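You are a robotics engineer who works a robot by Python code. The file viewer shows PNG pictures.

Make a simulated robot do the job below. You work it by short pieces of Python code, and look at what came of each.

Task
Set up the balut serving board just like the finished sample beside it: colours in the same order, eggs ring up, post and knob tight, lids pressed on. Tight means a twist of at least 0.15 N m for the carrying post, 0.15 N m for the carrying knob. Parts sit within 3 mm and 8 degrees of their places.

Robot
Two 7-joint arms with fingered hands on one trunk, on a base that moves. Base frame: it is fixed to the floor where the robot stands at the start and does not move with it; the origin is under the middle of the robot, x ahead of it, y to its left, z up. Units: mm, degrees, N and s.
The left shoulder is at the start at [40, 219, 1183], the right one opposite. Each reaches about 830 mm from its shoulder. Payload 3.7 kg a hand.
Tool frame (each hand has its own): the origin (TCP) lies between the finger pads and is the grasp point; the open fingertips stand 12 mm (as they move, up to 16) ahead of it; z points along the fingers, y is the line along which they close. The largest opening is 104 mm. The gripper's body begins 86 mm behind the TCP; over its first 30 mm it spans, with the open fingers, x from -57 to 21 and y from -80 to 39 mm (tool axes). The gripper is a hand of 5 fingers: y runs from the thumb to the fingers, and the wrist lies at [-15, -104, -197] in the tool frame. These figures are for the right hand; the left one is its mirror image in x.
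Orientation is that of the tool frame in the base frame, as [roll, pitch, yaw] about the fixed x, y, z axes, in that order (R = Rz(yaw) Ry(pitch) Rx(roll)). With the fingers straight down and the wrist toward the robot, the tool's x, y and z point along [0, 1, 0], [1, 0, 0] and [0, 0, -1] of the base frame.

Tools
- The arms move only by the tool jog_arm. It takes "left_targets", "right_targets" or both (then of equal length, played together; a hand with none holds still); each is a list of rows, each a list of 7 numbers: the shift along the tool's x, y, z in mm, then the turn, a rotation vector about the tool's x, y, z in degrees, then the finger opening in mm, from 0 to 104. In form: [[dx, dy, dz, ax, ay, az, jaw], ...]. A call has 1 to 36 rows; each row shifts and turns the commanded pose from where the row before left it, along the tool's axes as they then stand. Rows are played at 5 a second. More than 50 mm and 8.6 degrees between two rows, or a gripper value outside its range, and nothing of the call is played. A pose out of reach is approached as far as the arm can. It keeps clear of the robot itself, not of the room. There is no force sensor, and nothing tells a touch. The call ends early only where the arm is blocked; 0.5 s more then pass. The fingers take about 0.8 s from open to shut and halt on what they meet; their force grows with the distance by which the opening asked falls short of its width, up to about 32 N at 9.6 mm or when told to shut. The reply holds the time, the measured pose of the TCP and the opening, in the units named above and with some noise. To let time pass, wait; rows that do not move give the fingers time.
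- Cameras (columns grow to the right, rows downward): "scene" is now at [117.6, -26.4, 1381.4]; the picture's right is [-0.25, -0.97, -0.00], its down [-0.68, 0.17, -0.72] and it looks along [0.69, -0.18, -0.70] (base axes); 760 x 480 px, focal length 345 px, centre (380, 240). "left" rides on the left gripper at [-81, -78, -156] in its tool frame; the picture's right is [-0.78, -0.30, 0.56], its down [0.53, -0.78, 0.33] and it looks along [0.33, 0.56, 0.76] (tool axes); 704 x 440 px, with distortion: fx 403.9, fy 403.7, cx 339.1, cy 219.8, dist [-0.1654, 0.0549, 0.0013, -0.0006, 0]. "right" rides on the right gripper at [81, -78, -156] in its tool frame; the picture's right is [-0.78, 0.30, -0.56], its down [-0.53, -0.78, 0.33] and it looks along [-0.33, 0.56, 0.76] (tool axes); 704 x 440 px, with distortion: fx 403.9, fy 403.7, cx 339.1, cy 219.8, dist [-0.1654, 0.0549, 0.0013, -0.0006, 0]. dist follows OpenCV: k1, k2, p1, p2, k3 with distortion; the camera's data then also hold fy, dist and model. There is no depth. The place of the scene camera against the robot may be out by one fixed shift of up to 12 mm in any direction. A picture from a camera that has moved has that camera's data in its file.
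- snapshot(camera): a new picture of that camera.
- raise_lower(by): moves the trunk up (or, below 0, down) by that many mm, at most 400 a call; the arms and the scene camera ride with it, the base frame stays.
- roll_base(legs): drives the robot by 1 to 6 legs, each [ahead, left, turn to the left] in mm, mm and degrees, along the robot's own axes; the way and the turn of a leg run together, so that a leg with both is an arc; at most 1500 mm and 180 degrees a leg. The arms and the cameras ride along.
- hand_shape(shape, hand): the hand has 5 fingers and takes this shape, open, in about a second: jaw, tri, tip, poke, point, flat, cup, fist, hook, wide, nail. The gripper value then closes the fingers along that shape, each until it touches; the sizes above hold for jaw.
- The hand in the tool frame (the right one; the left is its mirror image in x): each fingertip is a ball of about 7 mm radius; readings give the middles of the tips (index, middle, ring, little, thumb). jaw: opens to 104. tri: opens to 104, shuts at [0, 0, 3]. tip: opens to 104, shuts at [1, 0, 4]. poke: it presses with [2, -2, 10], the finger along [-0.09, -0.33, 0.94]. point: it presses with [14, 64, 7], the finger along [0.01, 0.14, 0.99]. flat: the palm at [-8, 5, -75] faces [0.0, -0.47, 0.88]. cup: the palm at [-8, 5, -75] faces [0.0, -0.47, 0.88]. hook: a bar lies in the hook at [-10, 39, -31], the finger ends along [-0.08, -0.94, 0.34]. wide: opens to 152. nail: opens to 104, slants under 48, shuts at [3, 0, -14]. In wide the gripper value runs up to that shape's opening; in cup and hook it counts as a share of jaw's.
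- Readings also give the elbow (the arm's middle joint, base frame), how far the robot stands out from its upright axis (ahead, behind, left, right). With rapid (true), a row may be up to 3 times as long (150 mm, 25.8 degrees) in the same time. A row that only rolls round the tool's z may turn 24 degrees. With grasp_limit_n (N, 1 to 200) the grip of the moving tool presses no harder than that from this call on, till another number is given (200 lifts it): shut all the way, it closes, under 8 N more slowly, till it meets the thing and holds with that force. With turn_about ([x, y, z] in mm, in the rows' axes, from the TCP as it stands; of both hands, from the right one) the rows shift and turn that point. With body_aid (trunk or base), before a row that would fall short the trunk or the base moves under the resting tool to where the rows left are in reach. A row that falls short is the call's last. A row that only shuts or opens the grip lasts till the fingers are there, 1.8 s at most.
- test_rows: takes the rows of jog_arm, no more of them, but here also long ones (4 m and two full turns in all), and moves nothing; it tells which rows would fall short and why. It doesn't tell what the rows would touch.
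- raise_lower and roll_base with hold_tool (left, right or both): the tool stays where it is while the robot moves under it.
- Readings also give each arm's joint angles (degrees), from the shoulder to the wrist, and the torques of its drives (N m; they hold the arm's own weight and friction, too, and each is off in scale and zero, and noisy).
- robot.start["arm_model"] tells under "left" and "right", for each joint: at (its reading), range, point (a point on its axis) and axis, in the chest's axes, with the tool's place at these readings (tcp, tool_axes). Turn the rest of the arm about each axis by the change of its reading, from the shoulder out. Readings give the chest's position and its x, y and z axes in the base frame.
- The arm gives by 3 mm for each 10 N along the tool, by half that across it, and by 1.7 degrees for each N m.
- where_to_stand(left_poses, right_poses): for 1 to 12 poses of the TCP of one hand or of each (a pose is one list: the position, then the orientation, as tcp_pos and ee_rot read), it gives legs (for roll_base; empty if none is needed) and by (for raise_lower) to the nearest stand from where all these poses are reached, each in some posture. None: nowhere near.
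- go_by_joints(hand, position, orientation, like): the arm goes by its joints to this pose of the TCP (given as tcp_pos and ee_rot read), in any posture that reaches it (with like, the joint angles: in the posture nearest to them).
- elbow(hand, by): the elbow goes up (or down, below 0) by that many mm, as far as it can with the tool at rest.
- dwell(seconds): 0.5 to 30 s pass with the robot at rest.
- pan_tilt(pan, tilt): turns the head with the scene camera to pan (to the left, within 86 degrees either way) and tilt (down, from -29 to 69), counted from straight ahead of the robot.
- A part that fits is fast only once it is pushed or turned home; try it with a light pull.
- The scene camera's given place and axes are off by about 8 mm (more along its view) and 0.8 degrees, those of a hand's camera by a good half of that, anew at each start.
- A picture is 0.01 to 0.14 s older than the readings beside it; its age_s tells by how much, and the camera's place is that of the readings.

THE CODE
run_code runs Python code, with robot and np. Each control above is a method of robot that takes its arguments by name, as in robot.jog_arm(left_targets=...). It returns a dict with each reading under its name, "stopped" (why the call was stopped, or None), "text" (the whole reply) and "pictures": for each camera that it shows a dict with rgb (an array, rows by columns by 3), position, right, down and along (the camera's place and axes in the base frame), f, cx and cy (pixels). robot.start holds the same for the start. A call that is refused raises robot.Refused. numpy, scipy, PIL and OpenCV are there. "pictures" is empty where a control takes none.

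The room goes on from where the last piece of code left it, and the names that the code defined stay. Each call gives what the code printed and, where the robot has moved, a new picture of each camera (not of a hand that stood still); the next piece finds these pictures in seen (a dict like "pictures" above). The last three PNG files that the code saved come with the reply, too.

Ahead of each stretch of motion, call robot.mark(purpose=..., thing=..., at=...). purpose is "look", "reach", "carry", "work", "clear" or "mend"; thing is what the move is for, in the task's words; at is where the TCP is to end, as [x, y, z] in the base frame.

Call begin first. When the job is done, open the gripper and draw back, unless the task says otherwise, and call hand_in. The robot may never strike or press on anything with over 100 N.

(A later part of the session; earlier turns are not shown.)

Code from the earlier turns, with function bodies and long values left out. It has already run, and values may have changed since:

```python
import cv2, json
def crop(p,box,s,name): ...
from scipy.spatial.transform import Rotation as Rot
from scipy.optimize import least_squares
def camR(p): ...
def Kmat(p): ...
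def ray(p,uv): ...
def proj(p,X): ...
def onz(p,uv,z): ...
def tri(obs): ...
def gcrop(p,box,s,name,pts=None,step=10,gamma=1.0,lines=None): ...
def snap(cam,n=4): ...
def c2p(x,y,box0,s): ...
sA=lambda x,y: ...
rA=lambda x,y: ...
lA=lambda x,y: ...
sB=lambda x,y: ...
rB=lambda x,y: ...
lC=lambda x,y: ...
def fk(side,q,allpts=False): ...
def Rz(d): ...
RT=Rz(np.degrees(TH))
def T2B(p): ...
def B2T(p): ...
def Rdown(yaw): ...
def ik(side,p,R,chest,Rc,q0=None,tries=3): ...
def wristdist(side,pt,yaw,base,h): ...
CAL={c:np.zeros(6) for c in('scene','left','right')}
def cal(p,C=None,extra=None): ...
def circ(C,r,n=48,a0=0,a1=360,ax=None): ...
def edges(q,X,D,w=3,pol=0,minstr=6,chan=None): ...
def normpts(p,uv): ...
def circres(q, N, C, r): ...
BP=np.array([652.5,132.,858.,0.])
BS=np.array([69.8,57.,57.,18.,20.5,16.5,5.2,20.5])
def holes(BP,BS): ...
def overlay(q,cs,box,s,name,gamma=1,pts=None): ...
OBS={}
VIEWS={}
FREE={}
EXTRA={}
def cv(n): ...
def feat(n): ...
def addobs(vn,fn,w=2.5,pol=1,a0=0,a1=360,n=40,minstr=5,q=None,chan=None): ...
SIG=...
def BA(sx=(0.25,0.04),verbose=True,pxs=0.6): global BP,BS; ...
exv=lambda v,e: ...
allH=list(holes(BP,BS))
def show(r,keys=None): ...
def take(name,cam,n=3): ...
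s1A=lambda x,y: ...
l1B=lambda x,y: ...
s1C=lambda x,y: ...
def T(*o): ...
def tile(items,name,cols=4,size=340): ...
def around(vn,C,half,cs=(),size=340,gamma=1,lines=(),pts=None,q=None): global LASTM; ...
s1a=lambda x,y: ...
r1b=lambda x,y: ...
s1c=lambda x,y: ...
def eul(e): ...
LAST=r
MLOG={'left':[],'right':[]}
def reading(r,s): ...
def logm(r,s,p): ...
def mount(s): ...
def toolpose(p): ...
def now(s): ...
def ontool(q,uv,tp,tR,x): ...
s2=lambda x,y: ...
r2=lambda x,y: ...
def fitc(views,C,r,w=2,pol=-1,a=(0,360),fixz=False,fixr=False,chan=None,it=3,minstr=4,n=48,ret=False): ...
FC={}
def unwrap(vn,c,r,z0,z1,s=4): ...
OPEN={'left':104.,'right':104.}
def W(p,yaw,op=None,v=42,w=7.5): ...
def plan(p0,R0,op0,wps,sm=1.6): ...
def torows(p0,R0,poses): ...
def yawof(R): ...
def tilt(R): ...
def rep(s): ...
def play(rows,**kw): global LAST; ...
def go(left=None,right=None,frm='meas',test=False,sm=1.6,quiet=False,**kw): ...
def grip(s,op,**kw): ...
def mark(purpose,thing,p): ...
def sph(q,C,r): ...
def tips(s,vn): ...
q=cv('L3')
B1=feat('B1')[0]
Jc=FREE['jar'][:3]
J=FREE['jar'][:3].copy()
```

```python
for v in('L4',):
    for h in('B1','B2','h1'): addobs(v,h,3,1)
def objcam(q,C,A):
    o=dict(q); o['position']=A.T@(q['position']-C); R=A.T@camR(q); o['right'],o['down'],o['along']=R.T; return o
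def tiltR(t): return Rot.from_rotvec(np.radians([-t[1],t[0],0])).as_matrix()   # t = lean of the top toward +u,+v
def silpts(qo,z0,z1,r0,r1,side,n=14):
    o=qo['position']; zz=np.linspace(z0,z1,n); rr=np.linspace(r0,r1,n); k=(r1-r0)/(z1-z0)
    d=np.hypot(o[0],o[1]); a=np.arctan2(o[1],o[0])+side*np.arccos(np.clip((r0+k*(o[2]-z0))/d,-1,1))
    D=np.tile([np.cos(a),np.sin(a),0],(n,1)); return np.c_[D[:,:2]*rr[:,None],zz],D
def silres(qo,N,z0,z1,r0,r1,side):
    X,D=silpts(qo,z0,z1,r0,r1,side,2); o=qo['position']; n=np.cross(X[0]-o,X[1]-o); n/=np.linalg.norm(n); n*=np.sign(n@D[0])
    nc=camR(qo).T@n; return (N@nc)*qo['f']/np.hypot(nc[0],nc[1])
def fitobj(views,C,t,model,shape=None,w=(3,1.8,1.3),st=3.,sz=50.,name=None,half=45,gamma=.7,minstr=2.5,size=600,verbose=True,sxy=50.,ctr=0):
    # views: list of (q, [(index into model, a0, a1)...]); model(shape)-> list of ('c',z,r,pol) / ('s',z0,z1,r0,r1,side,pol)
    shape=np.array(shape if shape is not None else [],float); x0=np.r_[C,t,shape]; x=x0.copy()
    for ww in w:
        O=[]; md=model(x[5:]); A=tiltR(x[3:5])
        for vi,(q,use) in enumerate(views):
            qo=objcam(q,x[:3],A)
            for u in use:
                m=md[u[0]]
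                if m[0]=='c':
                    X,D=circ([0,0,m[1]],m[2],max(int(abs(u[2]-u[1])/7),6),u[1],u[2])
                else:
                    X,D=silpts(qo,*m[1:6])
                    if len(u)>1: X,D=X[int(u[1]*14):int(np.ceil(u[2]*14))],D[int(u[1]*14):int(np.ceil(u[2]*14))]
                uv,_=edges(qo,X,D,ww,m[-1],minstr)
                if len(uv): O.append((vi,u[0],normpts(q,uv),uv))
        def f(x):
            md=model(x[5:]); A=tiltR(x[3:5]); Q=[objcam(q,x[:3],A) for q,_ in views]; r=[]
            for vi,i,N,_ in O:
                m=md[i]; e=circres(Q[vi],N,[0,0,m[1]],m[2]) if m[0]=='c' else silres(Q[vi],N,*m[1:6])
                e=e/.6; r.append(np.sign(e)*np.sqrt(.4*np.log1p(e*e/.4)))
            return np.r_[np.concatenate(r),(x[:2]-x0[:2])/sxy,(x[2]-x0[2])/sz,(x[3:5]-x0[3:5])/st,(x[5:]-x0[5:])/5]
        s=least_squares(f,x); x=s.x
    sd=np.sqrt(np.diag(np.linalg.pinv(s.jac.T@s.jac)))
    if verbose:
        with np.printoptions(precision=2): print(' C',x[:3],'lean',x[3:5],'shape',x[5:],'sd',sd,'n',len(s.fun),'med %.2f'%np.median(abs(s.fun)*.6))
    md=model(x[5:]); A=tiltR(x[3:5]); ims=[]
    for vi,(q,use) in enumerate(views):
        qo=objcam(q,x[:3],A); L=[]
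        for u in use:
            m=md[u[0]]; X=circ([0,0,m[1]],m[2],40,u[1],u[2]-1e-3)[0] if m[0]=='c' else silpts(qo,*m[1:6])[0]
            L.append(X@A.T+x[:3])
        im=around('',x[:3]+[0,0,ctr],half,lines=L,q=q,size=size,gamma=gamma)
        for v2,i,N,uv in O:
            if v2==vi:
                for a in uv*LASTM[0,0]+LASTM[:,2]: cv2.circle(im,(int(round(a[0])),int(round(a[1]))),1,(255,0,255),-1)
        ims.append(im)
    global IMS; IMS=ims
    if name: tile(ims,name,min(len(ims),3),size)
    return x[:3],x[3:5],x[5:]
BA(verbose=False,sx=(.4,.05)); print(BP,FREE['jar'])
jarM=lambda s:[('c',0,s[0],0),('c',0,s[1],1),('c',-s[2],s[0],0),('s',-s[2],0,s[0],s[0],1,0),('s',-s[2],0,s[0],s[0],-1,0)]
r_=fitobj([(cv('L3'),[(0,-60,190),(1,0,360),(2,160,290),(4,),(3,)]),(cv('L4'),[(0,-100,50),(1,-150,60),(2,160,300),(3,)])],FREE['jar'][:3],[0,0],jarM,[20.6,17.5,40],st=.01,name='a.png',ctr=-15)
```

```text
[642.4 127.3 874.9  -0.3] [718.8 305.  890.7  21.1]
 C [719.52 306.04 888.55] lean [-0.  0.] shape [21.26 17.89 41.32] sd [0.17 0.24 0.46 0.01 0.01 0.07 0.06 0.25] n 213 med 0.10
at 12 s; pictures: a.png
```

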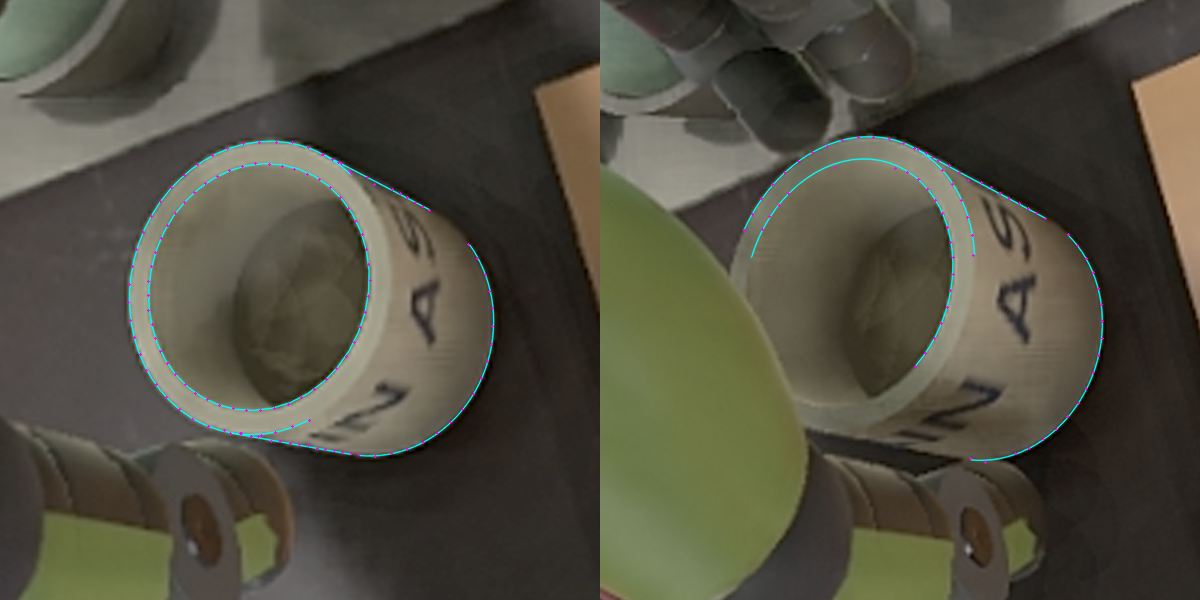

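```python
FREE['jarin']=np.r_[FREE['jar'][:3],17.6]
addobs('L3','jarin',3,1,minstr=3);addobs('L4','jarin',3,1,a0=-150,a1=0,minstr=3);addobs('L4','jar',3,0,a0=-60,a1=50,minstr=3);addobs('L3','jar',2,0,a0=-60,a1=170,minstr=3)
addobs('S0','jarin',1.3,1);addobs('S1','jarin',1.3,1)
BA(sx=(.4,.05))
def bpt(x,y,dz=0): return BP[:3]+Rz(BP[3])@np.array([x,y,dz])
def lineoff(vn,A,B,D,w=2.5,pol=0):
    q=cv(vn); off=0
    for k in range(3):
        X=np.linspace(A,B,30)+off*np.array(D); uv,_=edges(q,X,np.tile(D,(30,1)),w if k==0 else 1.5,pol,1.5)
        N=normpts(q,uv)@camR(q).T; t=(np.array(B)-A); n=np.cross(t,D); n/=np.linalg.norm(n)
        Y=q['position']+N*((A-q['position'])@n/(N@n))[:,None]; e=(Y-A)@D; off=np.median(e)
    return round(off,2),round(np.median(abs(e-off)),2),len(e)
U=Rz(BP[3])@[1.,0,0];V=Rz(BP[3])@[0,1.,0];Z=np.array([0,0,1.])
for v in('R0','L0'): print('right top',v,lineoff(v,bpt(-80,-135),bpt(80,-135),V))
for v in('R0','L0','S0','S1'): print('front top',v,lineoff(v,bpt(-90,-125),bpt(-90,-60),U))
print('right bot',lineoff('R0',bpt(-80,-135,-24),bpt(80,-135,-24),Z))
for v in('R0','L0','S0','S1'): print('front bot',v,lineoff(v,bpt(-90,-130,-24),bpt(-90,-60,-24),Z))
tile([around(v,bpt(-90,-135),45,lines=[np.array([bpt(-90,0,d),bpt(-90,-135,d),bpt(90,-135,d)]) for d in(0,-24)],gamma=.6,size=450) for v in('R0','L0','S0')],'a.png',3,450)
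```

```text
scene [-7.66 -4.57 -6.13  0.18  0.6   0.46] [1.77 2.01 2.05 0.1  0.1  0.09]
left [-0.79  3.16  2.24  0.27  0.1   0.21] [1.74 1.68 2.15 0.08 0.08 0.1 ]
right [-0.68 -1.83 -1.48  0.18 -0.1   0.18] [1.68 1.61 2.08 0.11 0.11 0.1 ]
BP [642.44 127.38 874.82  -0.28] [1.73 1.67 2.21 0.1 ]
BS [66.   54.18 55.95 17.   21.68 17.11  5.6  21.59]
cB [570.8  -73.63 893.24  26.31] [1.64 1.56 2.25 0.08]
cG [ 574.61 -150.31  893.56   26.41] [1.63 1.53 2.26 0.08]
cR [ 688.31 -166.03  893.03   26.66] [1.72 1.59 2.31 0.1 ]
cY [696.02 -66.66 893.15  26.41] [1.71 1.62 2.24 0.07]
jar [718.83 305.08 890.42  21.09] [1.9  1.85 2.29 0.09]
jarin [718.67 304.84 890.84  17.62] [1.89 1.84 2.29 0.08]
L0 464 med px 0.11 [-0.1   0.21 -0.2   0.01  0.01  0.01]
L1 80 med px 0.22 [ 0.09 -0.03 -0.   -0.01 -0.01 -0.  ]
L3 188 med px 0.16 [-0.07 -0.22 -0.6  -0.02  0.01  0.  ]
L4 158 med px 0.17 [ 0.04  0.1   0.77  0.02 -0.01 -0.02]
R0 385 med px 0.11 [-0.51 -0.01 -0.19 -0.    0.07  0.02]
R1 120 med px 0.12 [ 0.53 -0.04  0.21 -0.   -0.07 -0.02]
S0 624 med px 0.22 [-0.03 -0.1   0.14 -0.01 -0.01 -0.  ]
S1 620 med px 0.14 [ 0.06  0.11 -0.12  0.01  0.01  0.  ]
right top R0 (np.float64(-0.1), np.float64(0.05), 30)
right top L0 (np.float64(-0.13), np.float64(0.05), 30)
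front top R0 (np.float64(-0.26), np.float64(0.02), 30)
front top L0 (np.float64(-0.23), np.float64(0.03), 30)
front top S0 (np.float64(-0.41), np.float64(0.32), 30)
front top S1 (np.float64(-0.41), np.float64(0.11), 30)
right bot (np.float64(0.93), np.float64(0.18), 30)
front bot R0 (np.float64(0.42), np.float64(0.14), 30)
front bot L0 (np.float64(0.72), np.float64(0.27), 30)
front bot S0 (np.float64(0.46), np.float64(0.28), 30)
front bot S1 (np.float64(-4.39), np.float64(1.63), 24)
at 12 s; pictures: a.png
```

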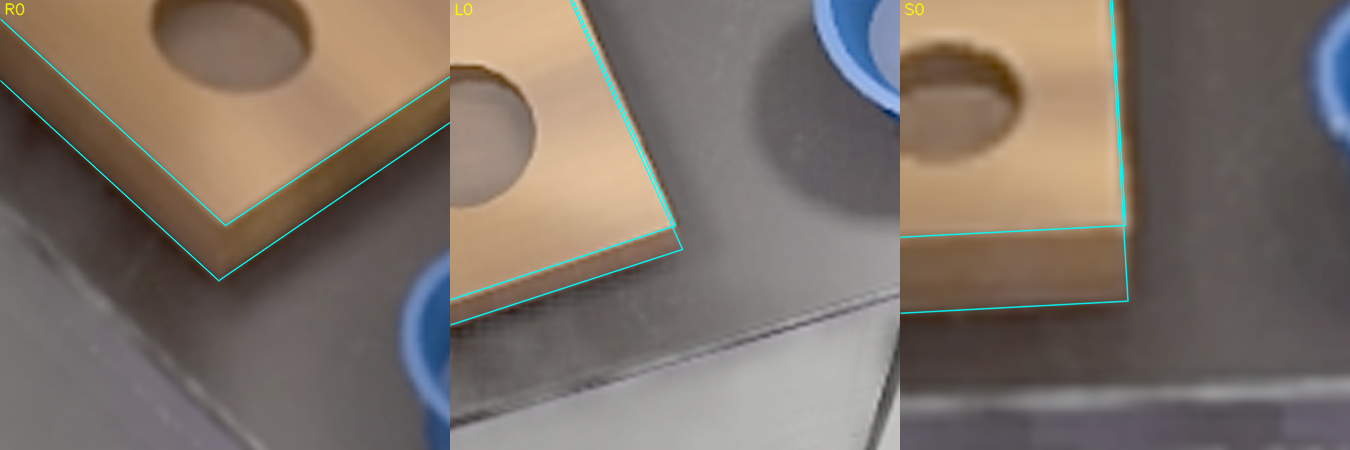

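```python
with np.printoptions(precision=2):
    for v in VIEWS: print(v,RT.T@VIEWS[v]['position'],np.round(VIEWS[v]['along'],4).tolist())
    for s in MLOG:
        for t,R in MLOG[s]: print(s,t)
for h in allH:
    for v in('S2','S3'): addobs(v,h,2,1,n=40 if h[0]!='h' else 16)
for h in('B1','B2','h1'): addobs('L5',h,3,1)
addobs('L2','B4',2,1)
for k in('cY','cG','cR','cB'):
    for v in('S2','S3','R2','L2'):
        if (v[0]+'1',k) in OBS: addobs(v,k,2,-1,chan={'cY':[.5,.5,0],'cB':[0,.3,.7],'cG':[0,1,0],'cR':[1,0,0]}[k])
BA(sx=(.4,.05))
JS=[21.0,17.6,40]
C,t,_=fitobj([(cv('L5'),[(0,-100,50),(1,-130,0),(2,200,300),(3,)])],FREE['jar'][:3],[0,0],lambda s:jarM(JS),name='a.png',ctr=-15,sz=.5,w=(4,2,1.3))
```

```text
S0 [ 120.46   -3.9  1381.4 ] [0.6942, -0.1752, -0.6982]
L0 [ 466.2    -0.76 1247.1 ] [0.5542, 0.3356, -0.7617]
R0 [ 339.27 -191.93 1339.6 ] [0.555, -0.3332, -0.7622]
S1 [ 308.07   -6.49 1381.4 ] [0.6487, -0.302, -0.6985]
L1 [ 648.13  -68.57 1246.6 ] [0.6072, 0.226, -0.7617]
R1 [ 486.4  -232.58 1338.9 ] [0.4804, -0.4307, -0.764]
S2 [ 307.25   -6.44 1381.4 ] [0.6491, -0.3021, -0.6982]
L2 [ 647.68  -68.35 1247.  ] [0.6076, 0.226, -0.7614]
R2 [ 485.92 -232.77 1338.9 ] [0.4814, -0.4309, -0.7633]
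L3 [ 655.15  207.34 1101.4 ] [0.5579, 0.328, -0.7624]
S3 [ 306.58   -4.53 1381.5 ] [0.6493, -0.3031, -0.6976]
L4 [ 656.12  210.27 1039.3 ] [0.558, 0.3269, -0.7628]
L5 [ 656.08  210.47 1039.2 ] [0.5579, 0.3269, -0.7628]
left [ -79.93  -77.47 -155.7 ]
left [ -80.59  -76.78 -156.71]
left [ -81.38  -76.92 -154.22]
left [ -81.88  -77.02 -154.42]
left [ -81.78  -77.29 -154.19]
right [  81.31  -77.33 -155.72]
right [  81.83  -78.17 -155.72]
scene [-6.79 -3.76 -6.15  0.21  0.56  0.47] [1.58 1.86 1.95 0.08 0.08 0.07]
left [-0.56  3.2   2.25  0.25  0.17  0.2 ] [1.69 1.61 2.09 0.07 0.08 0.1 ]
right [-0.36 -1.63 -1.47  0.17 -0.1   0.14] [1.63 1.53 2.03 0.11 0.11 0.09]
BP [642.31 126.96 874.34  -0.26] [1.62 1.57 2.19 0.09]
BS [66.02 54.24 55.94 16.97 21.7  17.06  5.56 21.61]
cB [570.7  -74.13 892.77  26.38] [1.53 1.47 2.22 0.07]
cG [ 574.6  -150.81  893.03   26.41] [1.51 1.44 2.22 0.07]
cR [ 688.37 -166.54  892.46   26.65] [1.58 1.51 2.25 0.08]
cY [696.03 -67.13 892.59  26.43] [1.59 1.54 2.2  0.05]
jar [718.72 304.78 889.89  21.1 ] [1.79 1.74 2.26 0.09]
jarin [718.55 304.54 890.33  17.63] [1.79 1.74 2.26 0.08]
L0 464 med px 0.12 [-0.05  0.24 -0.21  0.02  0.    0.02]
L1 80 med px 0.2 [ 0.27 -0.05  0.02 -0.01 -0.02  0.  ]
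L2 80 med px 0.19 [-0.26  0.01  0.06 -0.    0.03  0.  ]
L3 188 med px 0.16 [-0.06 -0.21 -0.65 -0.02  0.01 -0.  ]
L4 158 med px 0.17 [-0.    0.06  0.67  0.02 -0.01 -0.03]
L5 84 med px 0.27 [ 0.07  0.02  0.07  0.   -0.   -0.01]
R0 385 med px 0.1 [-0.54 -0.05 -0.28 -0.    0.07  0.01]
R1 120 med px 0.12 [ 0.62 -0.1   0.09 -0.01 -0.07 -0.03]
R2 120 med px 0.12 [-0.05  0.08  0.21  0.01 -0.01  0.02]
S0 624 med px 0.21 [ 0.02 -0.14  0.09 -0.02 -0.01 -0.01]
S1 620 med px 0.14 [ 0.22  0.08 -0.19  0.    0.01  0.  ]
S2 536 med px 0.13 [-0.1   0.03  0.08  0.01  0.   -0.  ]
S3 544 med px 0.12 [-0.11  0.04  0.02  0.01  0.    0.01]
 C [720.77 304.5  890.38] lean [0.69 0.2 ] shape [] sd [0.23 0.2  0.41 0.31 0.19] n 65 med 0.12
at 12 s; pictures: a.png
```

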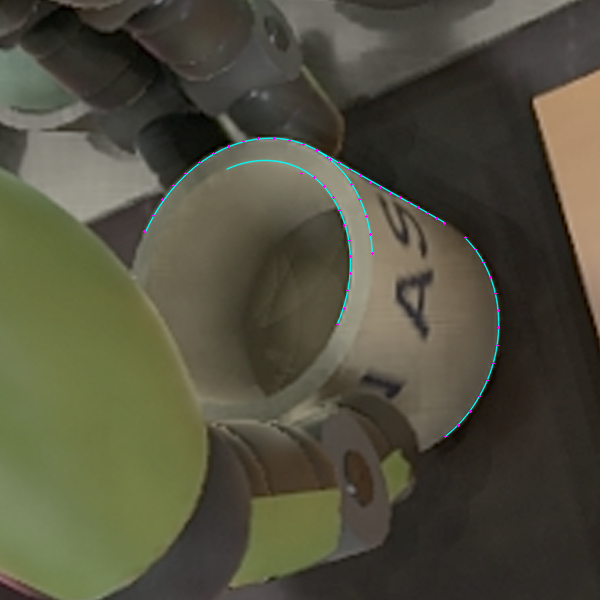

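```python
# extend the fit: a small offset per arm, and grips as ties between camera and tool
WOFF={'scene':np.zeros(3),'left':np.zeros(3),'right':np.zeros(3)}
TIES=[]
def addtie(vn,Cw,pt,sig=.6):
    q=cv(vn); TIES.append((VIEWS[vn]['cam'],camR(q).T@(np.array(Cw)-q['position']),np.array(pt,float),sig))
def c2tool(s,Xc,c=None):
    c=CAL[s] if c is None else c; t,Rm=mount(s)
    return t+Rm@(c[:3]+Rot.from_rotvec(np.radians(c[3:])).as_matrix()@Xc)
def cv(n): 
    e=EXTRA.get(n,np.zeros(6)).copy(); return cal(VIEWS[n],extra=e+np.r_[WOFF[VIEWS[n]['cam']],0,0,0])
def BA(sx=(0.45,0.05),verbose=True,pxs=0.6,vshow=()):
    global BP,BS
    vs=sorted({v for v,f in OBS}); fs=sorted({f for v,f in OBS if f in FREE}); cs=['scene','left','right']
    x0=np.r_[np.concatenate([CAL[c] for c in cs]),BP,BS,WOFF['left'],WOFF['right'],np.concatenate([FREE[f] for f in fs]+[[]]),np.concatenate([EXTRA.get(v,np.zeros(6)) for v in vs])]
    o1=36;o2=o1+4*len(fs); keys=list(OBS); sxv=np.array([sx[0]]*3+[sx[1]]*3); MM={s:mount(s) for s in cs[1:]}
    def f(x):
        C={c:x[6*i:6*i+6] for i,c in enumerate(cs)}; H=holes(x[18:22],x[22:30]); Wo={'scene':np.zeros(3),'left':x[30:33],'right':x[33:36]}
        for i,n in enumerate(fs): H[n]=(x[o1+4*i:o1+4*i+3],x[o1+4*i+3])
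        Q={v:cal(VIEWS[v],C,x[o2+6*i:o2+6*i+6]+np.r_[Wo[VIEWS[v]['cam']],0,0,0]) for i,v in enumerate(vs)}
        r=[]
        for k in keys:
            e=circres(Q[k[0]],OBS[k],*H[k[1]])/pxs
            r.append(np.sign(e)*np.sqrt(0.25*np.log1p(e*e/0.25)))
        r+=[C[c]/SIG[c] for c in cs]+[x[o2:]/np.tile(sxv,len(vs))]+[(x[o1:o2]-x0[o1:o2])/50,x[30:36]/1.5]
        for s,Xc,pt,sg in TIES:
            t,Rm=MM[s]; c=C[s]; r.append(((t+Rm@(c[:3]+Rot.from_rotvec(np.radians(c[3:])).as_matrix()@Xc))[:len(pt)]-pt)/sg)
        return np.concatenate(r)
    from scipy.sparse import lil_matrix
    m=len(f(x0)); Sp=lil_matrix((m,len(x0)),dtype=int); k0=0
    for k in keys:
        n=len(OBS[k]); ci=cs.index(VIEWS[k[0]]['cam']); vi=vs.index(k[0])
        cols=list(range(6*ci,6*ci+6))+(list(range(27+3*ci,30+3*ci)) if ci else [])+list(range(o2+6*vi,o2+6*vi+6))+(list(range(o1+4*fs.index(k[1]),o1+4*fs.index(k[1])+4)) if k[1] in fs else list(range(18,30)))
        Sp[k0:k0+n,cols]=1;k0+=n
    for j in list(range(18))+list(range(o2,len(x0)))+list(range(o1,o2))+list(range(30,36)): Sp[k0,j]=1;k0+=1
    for s,Xc,pt,sg in TIES: ci=cs.index(s); Sp[k0:k0+len(pt),6*ci:6*ci+6]=1;k0+=len(pt)
    from scipy.optimize._numdiff import approx_derivative,group_columns
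    Sp=Sp.tocsr(); gr=group_columns(Sp)
    jac=lambda x: approx_derivative(f,x,method='2-point',abs_step=1e-4,sparsity=(Sp,gr)).toarray()
    s=least_squares(f,x0,jac=jac,max_nfev=12,x_scale='jac'); x=s.x
    sd=np.sqrt(np.diag(np.linalg.pinv(s.jac.T@s.jac)))
    for i,c in enumerate(cs): CAL[c]=x[6*i:6*i+6]
    BP=x[18:22];BS=x[22:30];WOFF['left']=x[30:33];WOFF['right']=x[33:36]
    for i,n in enumerate(fs): FREE[n]=x[o1+4*i:o1+4*i+4]
    for i,v in enumerate(vs): EXTRA[v]=x[o2+6*i:o2+6*i+6]
    if verbose:
      with np.printoptions(precision=2):
        for i,c in enumerate(cs): print(c,CAL[c],sd[6*i:6*i+6],'woff',RT.T@WOFF[c])
        print('BP',BP,sd[18:22]);print('BS',BS)
        for v in vshow:
            e=np.concatenate([circres(cv(v),OBS[k],*feat(k[1])) for k in keys if k[0]==v]); print(v,len(e),'med px',round(float(np.median(abs(e))),2),RT.T@EXTRA[v][:3],EXTRA[v][3:])
def wo(s): return RT.T@WOFF[s]
addtie('L5',C-tiltR(t)@[0,0,10],[-0.7,0.6])
q=cv('L5'); JARC=(camR(q).T@(C-q['position']),camR(q).T@tiltR(t))
BA(vshow=['L0','L3','L4','L5','R0','R1'])
def inhand(s,XC): 
    t,Rm=mount(s); return c2tool(s,XC[0]),Rm@Rot.from_rotvec(np.radians(CAL[s][3:])).as_matrix()@XC[1]
jt,jA=inhand('left',JARC); print('jar rim in tool',jt,jA[:,2]*57.3)
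def toolfor(s,Cw,yaw,ot,oA=None):
    R=RT.T@Rdown(yaw)
    if oA is not None:
        a=R@oA[:,2]; R=Rot.from_rotvec(np.cross(a,[0,0,1.])).as_matrix()@R
    return np.array(Cw)-wo(s)-R@ot,R
B4=feat('B4')[0]; pp,RR=toolfor('left',B4+[0,0,45],25,jt)
p0,_=now('left'); print(pp)
mark('carry','salt jar',pp-[0,0,17])
go(left=[W(p0+[0,0,25],10,v=18),W(p0+[-2,-6,55],10,v=30),W(pp+[0,20,22],25),W(pp,25,v=14)])
take('L6','left');take('S6','scene',4)
```

```text
scene [-5.81 -2.98 -7.47  0.22  0.54  0.44] [1.51 2.01 1.98 0.09 0.08 0.07] woff [0. 0. 0.]
left [ 0.28  4.18 -0.04  0.27  0.15  0.16] [1.34 0.93 1.8  0.07 0.08 0.09] woff [ 0.04  0.67 -0.42]
right [-0.88 -0.8  -2.57  0.17 -0.12  0.1 ] [1.75 1.67 2.18 0.11 0.11 0.08] woff [-0.02 -0.63  0.26]
BP [640.38 126.4  875.15  -0.23] [1.36 1.35 2.35 0.08]
BS [65.96 54.22 55.89 16.96 21.67 17.05  5.56 21.59]
L0 464 med px 0.13 [-0.06  0.33 -0.32] [0.02 0.   0.02]
L3 188 med px 0.17 [-0.1  -0.21 -0.7 ] [-0.01  0.02  0.  ]
L4 158 med px 0.17 [-0.06  0.07  0.74] [ 0.02 -0.01 -0.02]
L5 84 med px 0.26 [0.02 0.03 0.12] [ 0.   -0.   -0.01]
R0 385 med px 0.1 [-0.58 -0.1  -0.32] [0.   0.06 0.01]
R1 120 med px 0.12 [ 0.68 -0.    0.11] [-0.01 -0.06 -0.03]
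jar rim in tool [-0.7  0.9 -7.7] [ -0.    0.6 -57.3]
[694.7  26.8 912.9]
left tcp [691.9   28.47 913.14] yaw 24.8 tilt [-0.01  0.21] err [-2.79  1.7   0.23] open 34.3 q [81.7, 12.4, -93.0, 96.0, -133.9, 98.1, -72.5] elbow [ 541.  287. 1134.]
at 16 s; pictures: scene, left
```

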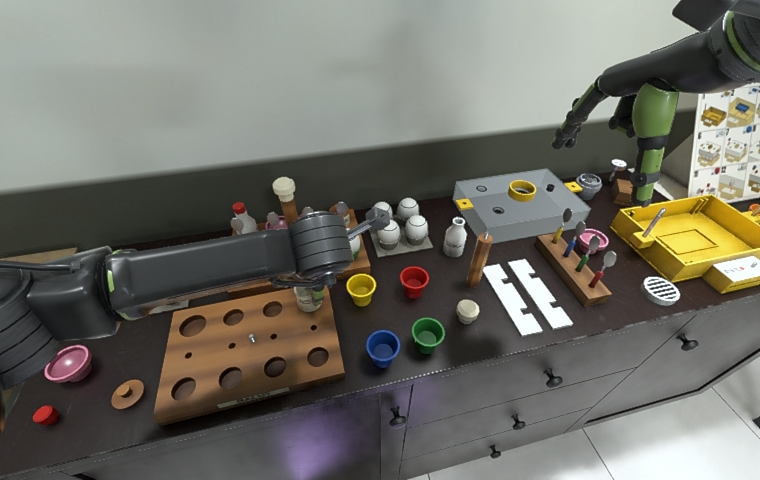

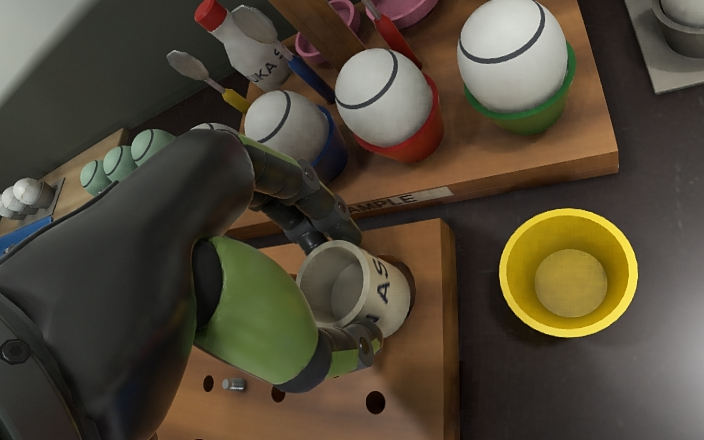

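```python
print(LAST['text'][:900])
for h in('h2','h3','h4'): addobs('L6',h,3,1,n=24)
addobs('L6','cY',4,-1,chan=[.5,.5,0]); addobs('L6','B4',3,1,a0=-100,a1=-10,n=20)
for h in('B1','B2','F1','F2','F3','F4','h1','h2','h3','h4'): addobs('S6',h,2,1,n=40 if h[0]!='h' else 16)
BA(vshow=['L0','L3','L4','L5','L6','S6'])
jt,jA=inhand('left',JARC)
def held(vn,ot,oA):
    s=VIEWS[vn]['cam']; q=cv(vn); t,Rm=mount(s); c=CAL[s]; Rc=Rm@Rot.from_rotvec(np.radians(c[3:])).as_matrix()
    Xc=Rc.T@(ot-t-Rm@c[:3]); a=camR(q)@Rc.T@oA[:,2]
    return q['position']+camR(q)@Xc,np.degrees(a[:2])
C0,t0=held('L6',jt,jA);print('pred',C0,t0)
C,t,_=fitobj([(cv('L6'),[(0,-90,70),(1,-120,70),(2,215,320),(3,)])],C0,t0,lambda s:jarM(JS),name='a.png',ctr=-15,sz=.5,w=(4,2,1.3))
print('bottom',C-tiltR(t)@[0,0,40],'hole',feat('B4'))
tile([IMS[0],around('L6',feat('B4')[0],70,[feat(k) for k in('B4','h4','h3','cY')],size=600,gamma=.7),around('S6',feat('B4')[0],50,[feat('B4'),(C-tiltR(t)@[0,0,40],21)],size=600,gamma=.7)],'a.png',3,600)
```

```text
time_s: 16.1
left_tcp_pos: [685.6, -102.6, 911.7]
left_ee_rot: [180.0, -0.2, 104.0]
left_opening: 34.3
left_shape: tri
left_fingertips: [[-9.4, 23.2, 3.6], [7.6, 25.6, 4.4], [25.6, -5.1, -65.0], [37.2, -5.5, -70.7], [0.9, -26.5, 3.2]]
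left_joint angles: [81.7, 12.4, -93.0, 96.0, -133.9, 98.1, -72.5]
left_joint torques: [14.04, 0.06, 5.85, 1.38, -0.85, 0.06, -0.08]
left_elbow: [585.3, 180.2, 1134.0]
right_tcp_pos: [494.2, -414.7, 1183.7]
right_ee_rot: [-179.9, -0.1, 79.3]
right_opening: 102.1
right_shape: tri
right_fingertips: [[8.6, 58.1, 3.1], [-8.5, 58.6, 4.0], [-25.2, -6.7, -54.8], [-36.3, -8.4, -61.7], [0.9, -59.9, 2.3]]
right_joint angles: [3.4, 107.0, 30.9, 122.4, -80.0, 79.2, -139.4]
right_joint torques: [5.89, 11.31, 4.04, -2.58, -0.46, -0.65, 0.19]
right_elbow: [141.5, -535.5, 1279.4]
left joints allow a turn about the tool's z of: [80.0, -110.0]
trunk travel left (down, up): [-
scene [-5.83 -2.71 -7.52  0.25  0.54  0.44] [1.49 2.   1.98 0.08 0.08 0.06] woff [0. 0. 0.]
left [ 0.34  4.45 -0.4   0.28  0.11  0.12] [1.34 0.92 1.79 0.07 0.07 0.08] woff [ 0.01  0.47 -0.42]
right [-0.97 -0.88 -2.74  0.17 -0.12  0.1 ] [1.75 1.67 2.18 0.1  0.11 0.08] woff [ 0.01 -0.57  0.28]
BP [640.05 126.33 875.77  -0.22] [1.35 1.34 2.34 0.07]
BS [65.88 54.19 55.84 16.93 21.63 17.04  5.57 21.57]
L0 464 med px 0.13 [ 0.08  0.48 -0.45] [0.03 0.   0.01]
L3 188 med px 0.17 [-0.14 -0.15 -0.64] [-0.01  0.02  0.  ]
L4 158 med px 0.17 [-0.06  0.15  0.92] [ 0.02 -0.01 -0.03]
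L5 84 med px 0.27 [0.02 0.11 0.31] [ 0.   -0.   -0.01]
L6 111 med px 0.12 [-0.19 -0.78 -0.26] [-0.05  0.   -0.01]
S6 286 med px 0.15 [-0.12  0.01  0.03] [ 0.  0. -0.]
pred [692.4  27.8 920.5] [0.5 0. ]
 C [691.3   27.75 920.84] lean [0.13 0.34] shape [] sd [0.16 0.22 0.33 0.26 0.2 ] n 80 med 0.11
bottom [691.2  27.5 880.8] hole (array([695.5,  27.3, 875.8]), np.float64(21.574217492119807))
at 16 s; pictures: a.png
```

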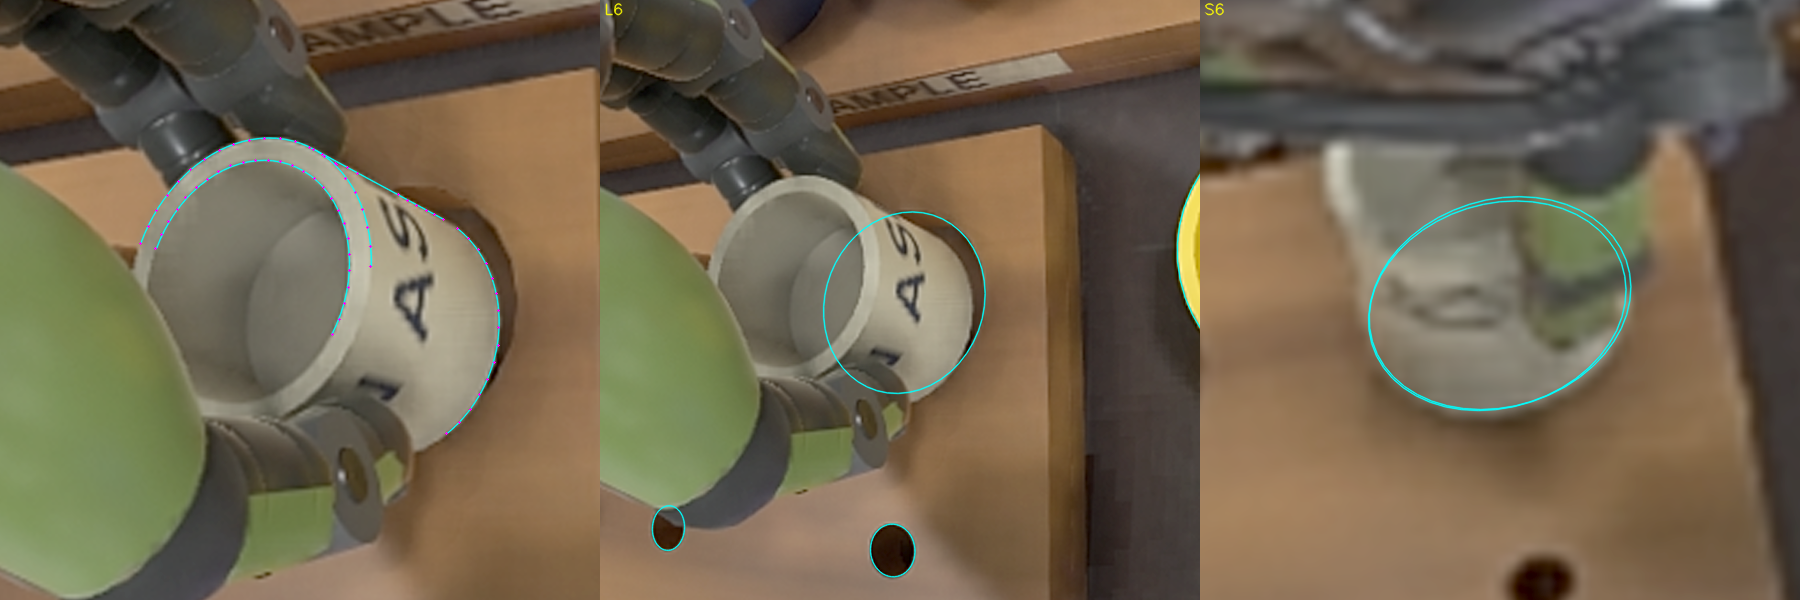

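```python
def rel(s,steps,**kw):
    # steps: (shift in the table frame, rotation vector in the table frame or None, opening or None, mm per row)
    p,R=now(s); w=[]; p1,R1=p,R
    for st in steps:
        d,rv,op,v=st; p1=p1+np.array(d,float)
        if rv is not None: R1=Rot.from_rotvec(np.radians(rv)).as_matrix()@R1
        w.append((p1,R1,op,v,7.5))
    return go(**{s:w},**kw)
d=feat('B4')[0]-(C-tiltR(t)@[0,0,40]); print(d)
rel('left',[([d[0],d[1],-3],None,None,6)],sm=1)
def jarcheck(vn):
    take(vn,'left')
    for h in('h2','h3','h4'): addobs(vn,h,3,1,n=24)
    addobs(vn,'cY',4,-1,chan=[.5,.5,0])
    fitview(vn)
    C0,t0=held(vn,*inhand('left',JARC))
    C,t,_=fitobj([(cv(vn),[(0,-90,70),(1,-120,70),(2,215,320),(3,)])],C0,t0,lambda s:jarM(JS),name='a.png',ctr=-15,sz=.5,w=(4,2,1.3))
    print('foot - hole',np.round(C-tiltR(t)@[0,0,40]-feat('B4')[0],2)); return C,t
def fitview(vn,sx=(.6,.06)):
    keys=[k for k in OBS if k[0]==vn]; sxv=np.array([sx[0]]*3+[sx[1]]*3); H={k:feat(k[1]) for k in keys}
    def f(x):
        EXTRA[vn]=x; q=cv(vn); e=np.concatenate([circres(q,OBS[k],*H[k]) for k in keys])/.6
        return np.r_[np.sign(e)*np.sqrt(0.25*np.log1p(e*e/0.25)),x/sxv]
    s=least_squares(f,EXTRA.get(vn,np.zeros(6)),diff_step=None); EXTRA[vn]=s.x
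    with np.printoptions(precision=2): print(' view',vn,RT.T@s.x[:3],s.x[3:],'n',len(s.fun)-6,'med %.2f'%(np.median(abs(s.fun[:-6]))*.6))
C,t=jarcheck('L7')
```

```text
[ 4.3 -0.2 -5.1]
left tcp [698.37  27.83 909.13] yaw 24.8 tilt [-0.02  0.17] err [ 2.17 -0.42 -1.01] open 34.5 q [81.5, 12.2, -93.3, 94.9, -134.1, 97.3, -72.9] elbow [ 539.  286. 1131.]
 view L7 [-2.24 -0.09  0.14] [0.02 0.07 0.04] n 49 med 0.09
 C [695.83  27.22 917.48] lean [0.33 0.17] shape [] sd [0.16 0.22 0.33 0.27 0.19] n 83 med 0.13
foot - hole [ 0.1 -0.2  1.7]
at 17 s; pictures: scene, left, a.png
```

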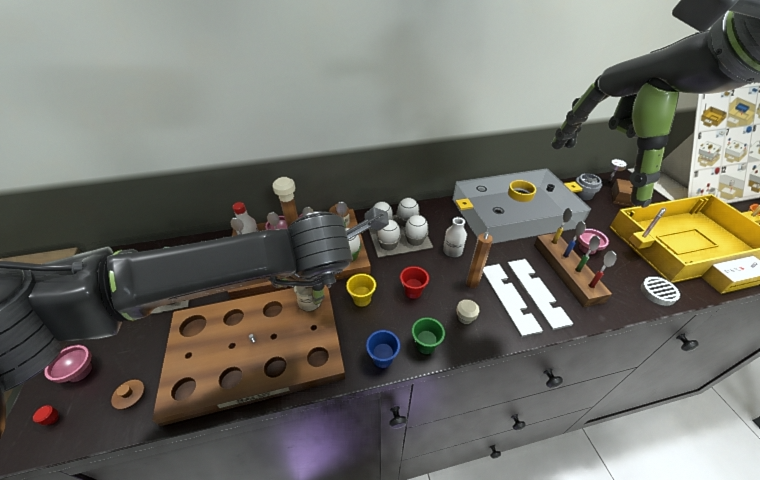

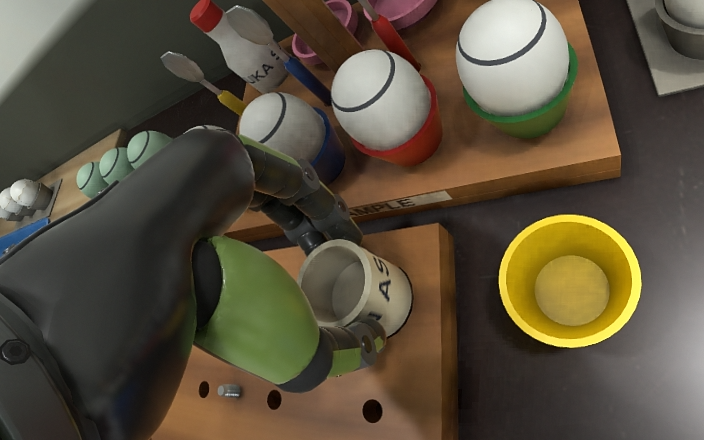

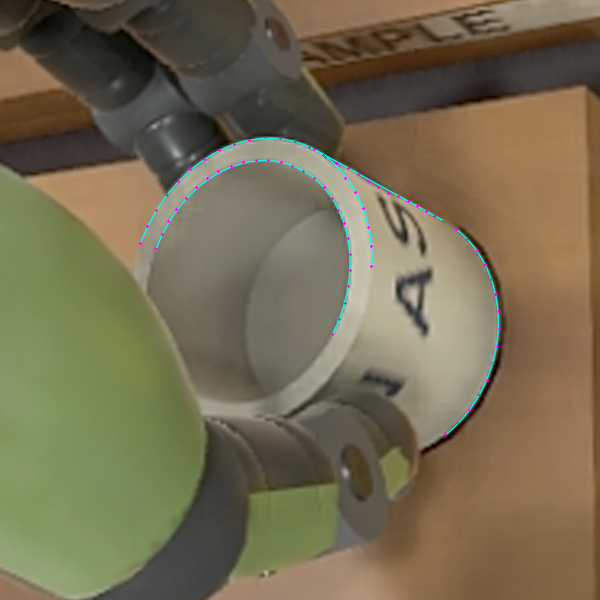

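```python
# from here on the commanded pose is tracked by dead reckoning and tied to all readings
CH={s:now(s) for s in('left','right')}; CH['left']=(CH['left'][0]+[-2.2,0,0.3],CH['left'][1]); CLOG={'left':[],'right':[]}
def logc(s):
    if not CONTACT[s]: CLOG[s].append((CH[s],now(s),reading(LAST,s)))
CONTACT={'left':False,'right':False}
def retie(s,verbose=False):
    L=CLOG[s]
    if not L: return
    c=np.mean([l[0][0] for l in L],0)
    def f(x):
        D=Rot.from_rotvec(np.radians(x[3:])).as_matrix(); r=[]
        for (p,R),(p1,R1),(p2,R2) in L:
            pp=c+D@(p-c)+x[:3]
            r+=[(pp-p1)/1.,(pp-p2)/.7,np.degrees(Rot.from_matrix(D@R@R1.T).as_rotvec())/.2]
        return np.concatenate(r)
    x=least_squares(f,np.zeros(6),loss='soft_l1').x; D=Rot.from_rotvec(np.radians(x[3:])).as_matrix()
    tr=lambda a:(c+D@(a[0]-c)+x[:3],D@a[1])
    CLOG[s]=[(tr(l[0]),l[1],l[2]) for l in L]; CH[s]=tr(CH[s])
    if verbose:
        with np.printoptions(precision=2): print('retie',s,x)
def rep(s):
    p,R=CH[s]; p1,R1=now(s); p2,R2=reading(LAST,s)
    with np.printoptions(precision=1):
        print(s,'cmd',p,'yaw %.1f'%yawof(R),'| cam-cmd',p1-p,'read-cmd',p2-p,'rot',np.round(np.degrees(Rot.from_matrix(R1@R.T).as_rotvec()),2).tolist(),'| open',LAST[s+'_opening'],'q',[round(a) for a in LAST[s+'_joint angles']],'elb',B2T(LAST[s+'_elbow']).round().tolist())
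def play(rows,**kw):
    global LAST
    n=max(len(v) for v in rows.values())
    for s in rows: rows[s]=rows[s]+[[0]*6+[rows[s][-1][6]]]*(n-len(rows[s]))
    for i in range(0,n,36):
        r=robot.jog_arm(**{s+'_targets':v[i:i+36] for s,v in rows.items()},**kw); LAST=r
        if r['stopped']: 
            print('STOPPED',r['stopped'],r['text'][:900])
            for s in rows: CH[s]=reading(r,s); CLOG[s]=[]
            raise RuntimeError('stopped')
    for s in rows:
        OPEN[s]=rows[s][-1][6]; p,R=CH[s]
        for w in rows[s]: p=p+R@np.array(w[:3]); R=R@Rot.from_rotvec(np.radians(w[3:6])).as_matrix()
        CH[s]=(p,R)
    return r
def go(left=None,right=None,test=False,sm=1.6,quiet=False,contact=False,**kw):
    rows={}
    for s,w in(('left',left),('right',right)):
        if w is None: continue
        p0,R0=CH[s]; rows[s]=torows(p0,R0,plan(p0,R0,OPEN[s],w,sm))
    if test:
        n=max(len(v) for v in rows.values())
        print(n,'rows',robot.test_rows(**{s+'_targets':(v+[[0]*6+[v[-1][6]]]*(n-len(v)))[:36] for s,v in rows.items()})['text'][:700]); return
    r=play(rows,**kw)
    for s in rows:
        CONTACT[s]=contact; logc(s)
        if not quiet: rep(s)
    return r
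def rel(s,steps,**kw):
    p1,R1=CH[s]; w=[]
    for d,rv,op,v in steps:
        p1=p1+np.array(d,float)
        if rv is not None: R1=Rot.from_rotvec(np.radians(rv)).as_matrix()@R1
        w.append((p1,R1,op,v,7.5))
    return go(**{s:w},**kw)
logc('left');logc('right')
rel('left',[([-.1,.2,-5],None,None,4),([0,0,-9.5],None,None,6)],sm=1,contact=True)
C,t=jarcheck('L8')
```

```text
left cmd [696.1  28.  894.9] yaw 24.8 | cam-cmd [1.  0.  0.9] read-cmd [0.8 0.2 1. ] rot [-0.02, -0.22, -0.06] | open 35.0 q [80, 12, -94, 94, -135, 96, -72] elb [541.0, 284.0, 1126.0]
 view L8 [-0.79  0.01  0.5 ] [0.04 0.01 0.08] n 112 med 0.09
 C [696.3   28.26 904.05] lean [-0.04 -0.48] shape [] sd [0.2  0.32 0.48 0.38 0.34] n 71 med 0.14
foot - hole [  0.8   1.3 -11.7]
at 18 s; pictures: scene, left, a.png
```

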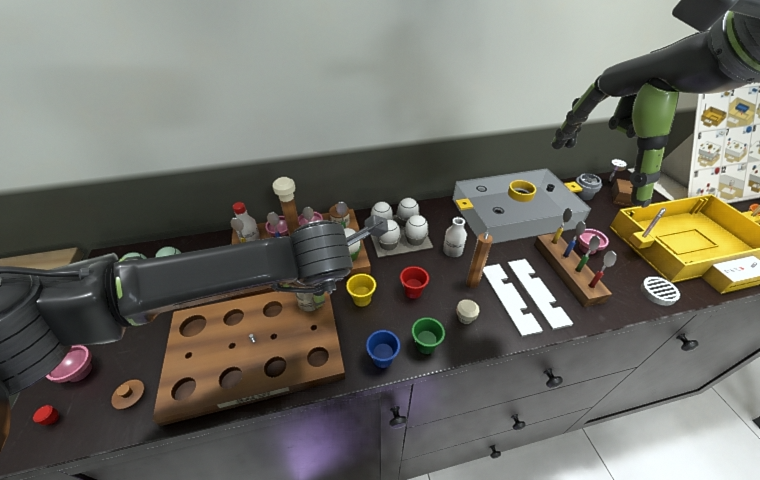

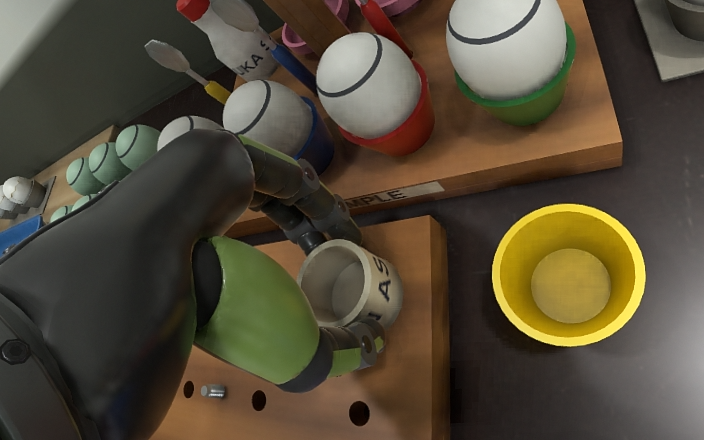

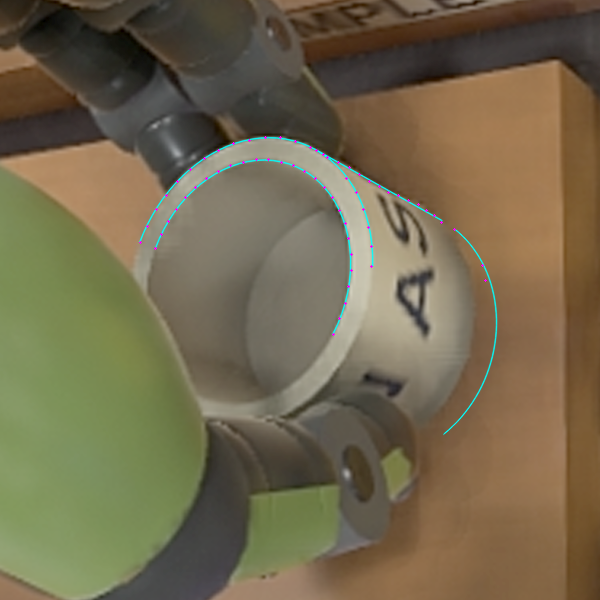

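```python
def refit(k,views=('S0','S1'),**kw):
    C,r=FC[k]; FC[k]=fitc(list(views),C+kw.pop('d',0),r,w=2.5,**kw); return FC[k]
for k in('lid','cap','dish1'): refit(k,d=np.array([0,3,-2.5]))
ZB=BP[2];ZT=ZB-24; print(ZB,ZT)
Lp=FC['lid'][0]; p0=CH['left'][0]
mark('clear','salt jar',p0+[0,0,50])
go(left=[W(p0,CH['left'][1],56),W(p0+[0,0,45],CH['left'][1],56,v=25)],quiet=True,sm=1)
mark('reach','jar lid',[Lp[0],Lp[1],ZT+20])
go(left=[W(p0+[-15,50,60],20,50),W([Lp[0],Lp[1]-20,ZT+85],5,40),W([Lp[0],Lp[1],ZT+55],5,40,v=25)])
take('L9','left');take('S9','scene',4)
```

```text
fit [608.76, 313.07, 859.11] 21.74 n 96 med 0.11
  fit [601.72, 414.07, 872.61] 11.18 n 96 med 0.11
  fit [671.59, 400.67, 884.2] 28.43 n 96 med 0.13
875.7727703835408 851.7727703835408
left cmd [608.8 313.1 906.8] yaw 5.0 | cam-cmd [ 0.5  0.4 -1.8] read-cmd [ 0.7  0.4 -0.6] rot [0.11, -0.12, 0.02] | open 40.5 q [80, 76, -96, 130, -138, 64, -108] elb [322.0, 542.0, 1161.0]
at 23 s; pictures: scene, left
```

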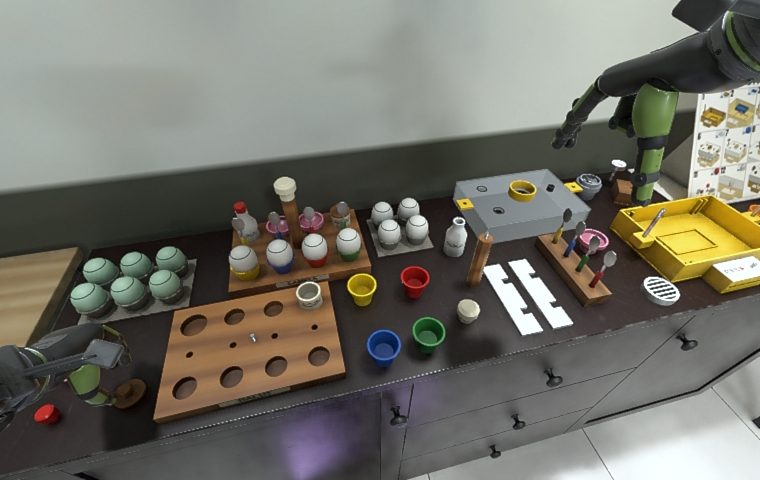

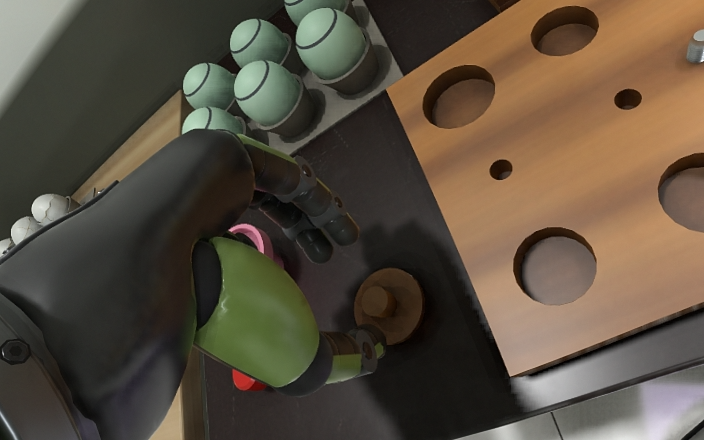

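```python
def boardobs(vn,hs=None,w=4):
    for ww in(w,1.8):
        for h in hs or allH:
            addobs(vn,h,ww if h[0]!='h' else min(ww,3),1,n=40 if h[0]!='h' else 20)
        fitview(vn,(1,.06))
boardobs('L9',['B1','B2','h1','h2','F1','F2'])
boardobs('S9',[h for h in allH if h!='B4'],2)
BA(sx=(1,.06),vshow=['L0','L3','L4','L5','L6','L7','L8','L9'])
ZB=BP[2];ZT=ZB-24
refit('lid')
lidM=lambda s:[('c',0,s[0],-1),('c',s[2],s[1],0),('c',0,s[1],0),('c',-s[3],s[0],0)]
C,t,LS=fitobj([(cv('L9'),[(0,-60,120),(1,0,360),(2,170,270)]),(cv('S1'),[(0,0,360),(1,90,300)]),(cv('S0'),[(0,60,330),(1,90,300)])],FC['lid'][0],[0,0],lidM,[21.6,8,14,3],st=.01,name='a.png',half=35,gamma=.55,minstr=1.5)
print(C[2]-ZT)
```

```text
view L9 [ 0.79 -0.77 -0.52] [ 0.01 -0.01  0.01] n 173 med 0.18
 view L9 [ 0.84 -0.77 -0.55] [ 0.01 -0.    0.02] n 174 med 0.19
 view S9 [-0.1   0.07  0.04] [-0.   -0.01 -0.  ] n 360 med 0.13
 view S9 [-0.1   0.07  0.04] [-0.   -0.01 -0.  ] n 360 med 0.13
scene [-5.39 -2.43 -7.11  0.3   0.48  0.4 ] [1.64 2.06 2.12 0.08 0.09 0.08] woff [0. 0. 0.]
left [0.68 4.26 0.   0.23 0.01 0.03] [1.35 0.94 1.8  0.08 0.06 0.09] woff [ 0.03  0.33 -0.45]
right [-0.23 -0.84 -2.08  0.21 -0.11  0.03] [1.83 1.75 2.28 0.11 0.11 0.1 ] woff [ 0.11 -0.1   0.35]
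BP [640.64 126.39 875.21  -0.14] [1.43 1.43 2.4  0.1 ]
BS [65.93 54.23 55.92 16.97 21.63 17.07  5.6  21.6 ]
L0 464 med px 0.12 [ 0.13  0.36 -0.58] [ 0.   -0.01 -0.03]
L3 188 med px 0.17 [-0.13  0.07 -0.77] [ 0.    0.01 -0.  ]
L4 158 med px 0.16 [0.02 0.47 0.96] [ 0.02 -0.   -0.04]
L5 84 med px 0.24 [0.09 0.43 0.34] [ 0.    0.   -0.02]
L6 111 med px 0.11 [ 0.32 -0.85 -0.4 ] [-0.04 -0.01 -0.01]
L7 49 med px 0.08 [-2.01 -0.05  0.11] [-0.01  0.02 -0.  ]
L8 112 med px 0.09 [-0.25  0.    0.41] [0.03 0.   0.07]
L9 174 med px 0.2 [ 0.7  -0.65 -0.51] [ 0.01 -0.    0.  ]
  fit [609.14, 313.22, 858.49] 21.75 n 96 med 0.1
 C [609.13 312.79 858.35] lean [ 0. -0.] shape [21.59  7.96 13.99  3.  ] sd [0.24 0.25 0.48 0.01 0.01 0.09 0.05 0.21 5.  ] n 234 med 0.13
7.137755419523955
at 23 s; pictures: a.png
```

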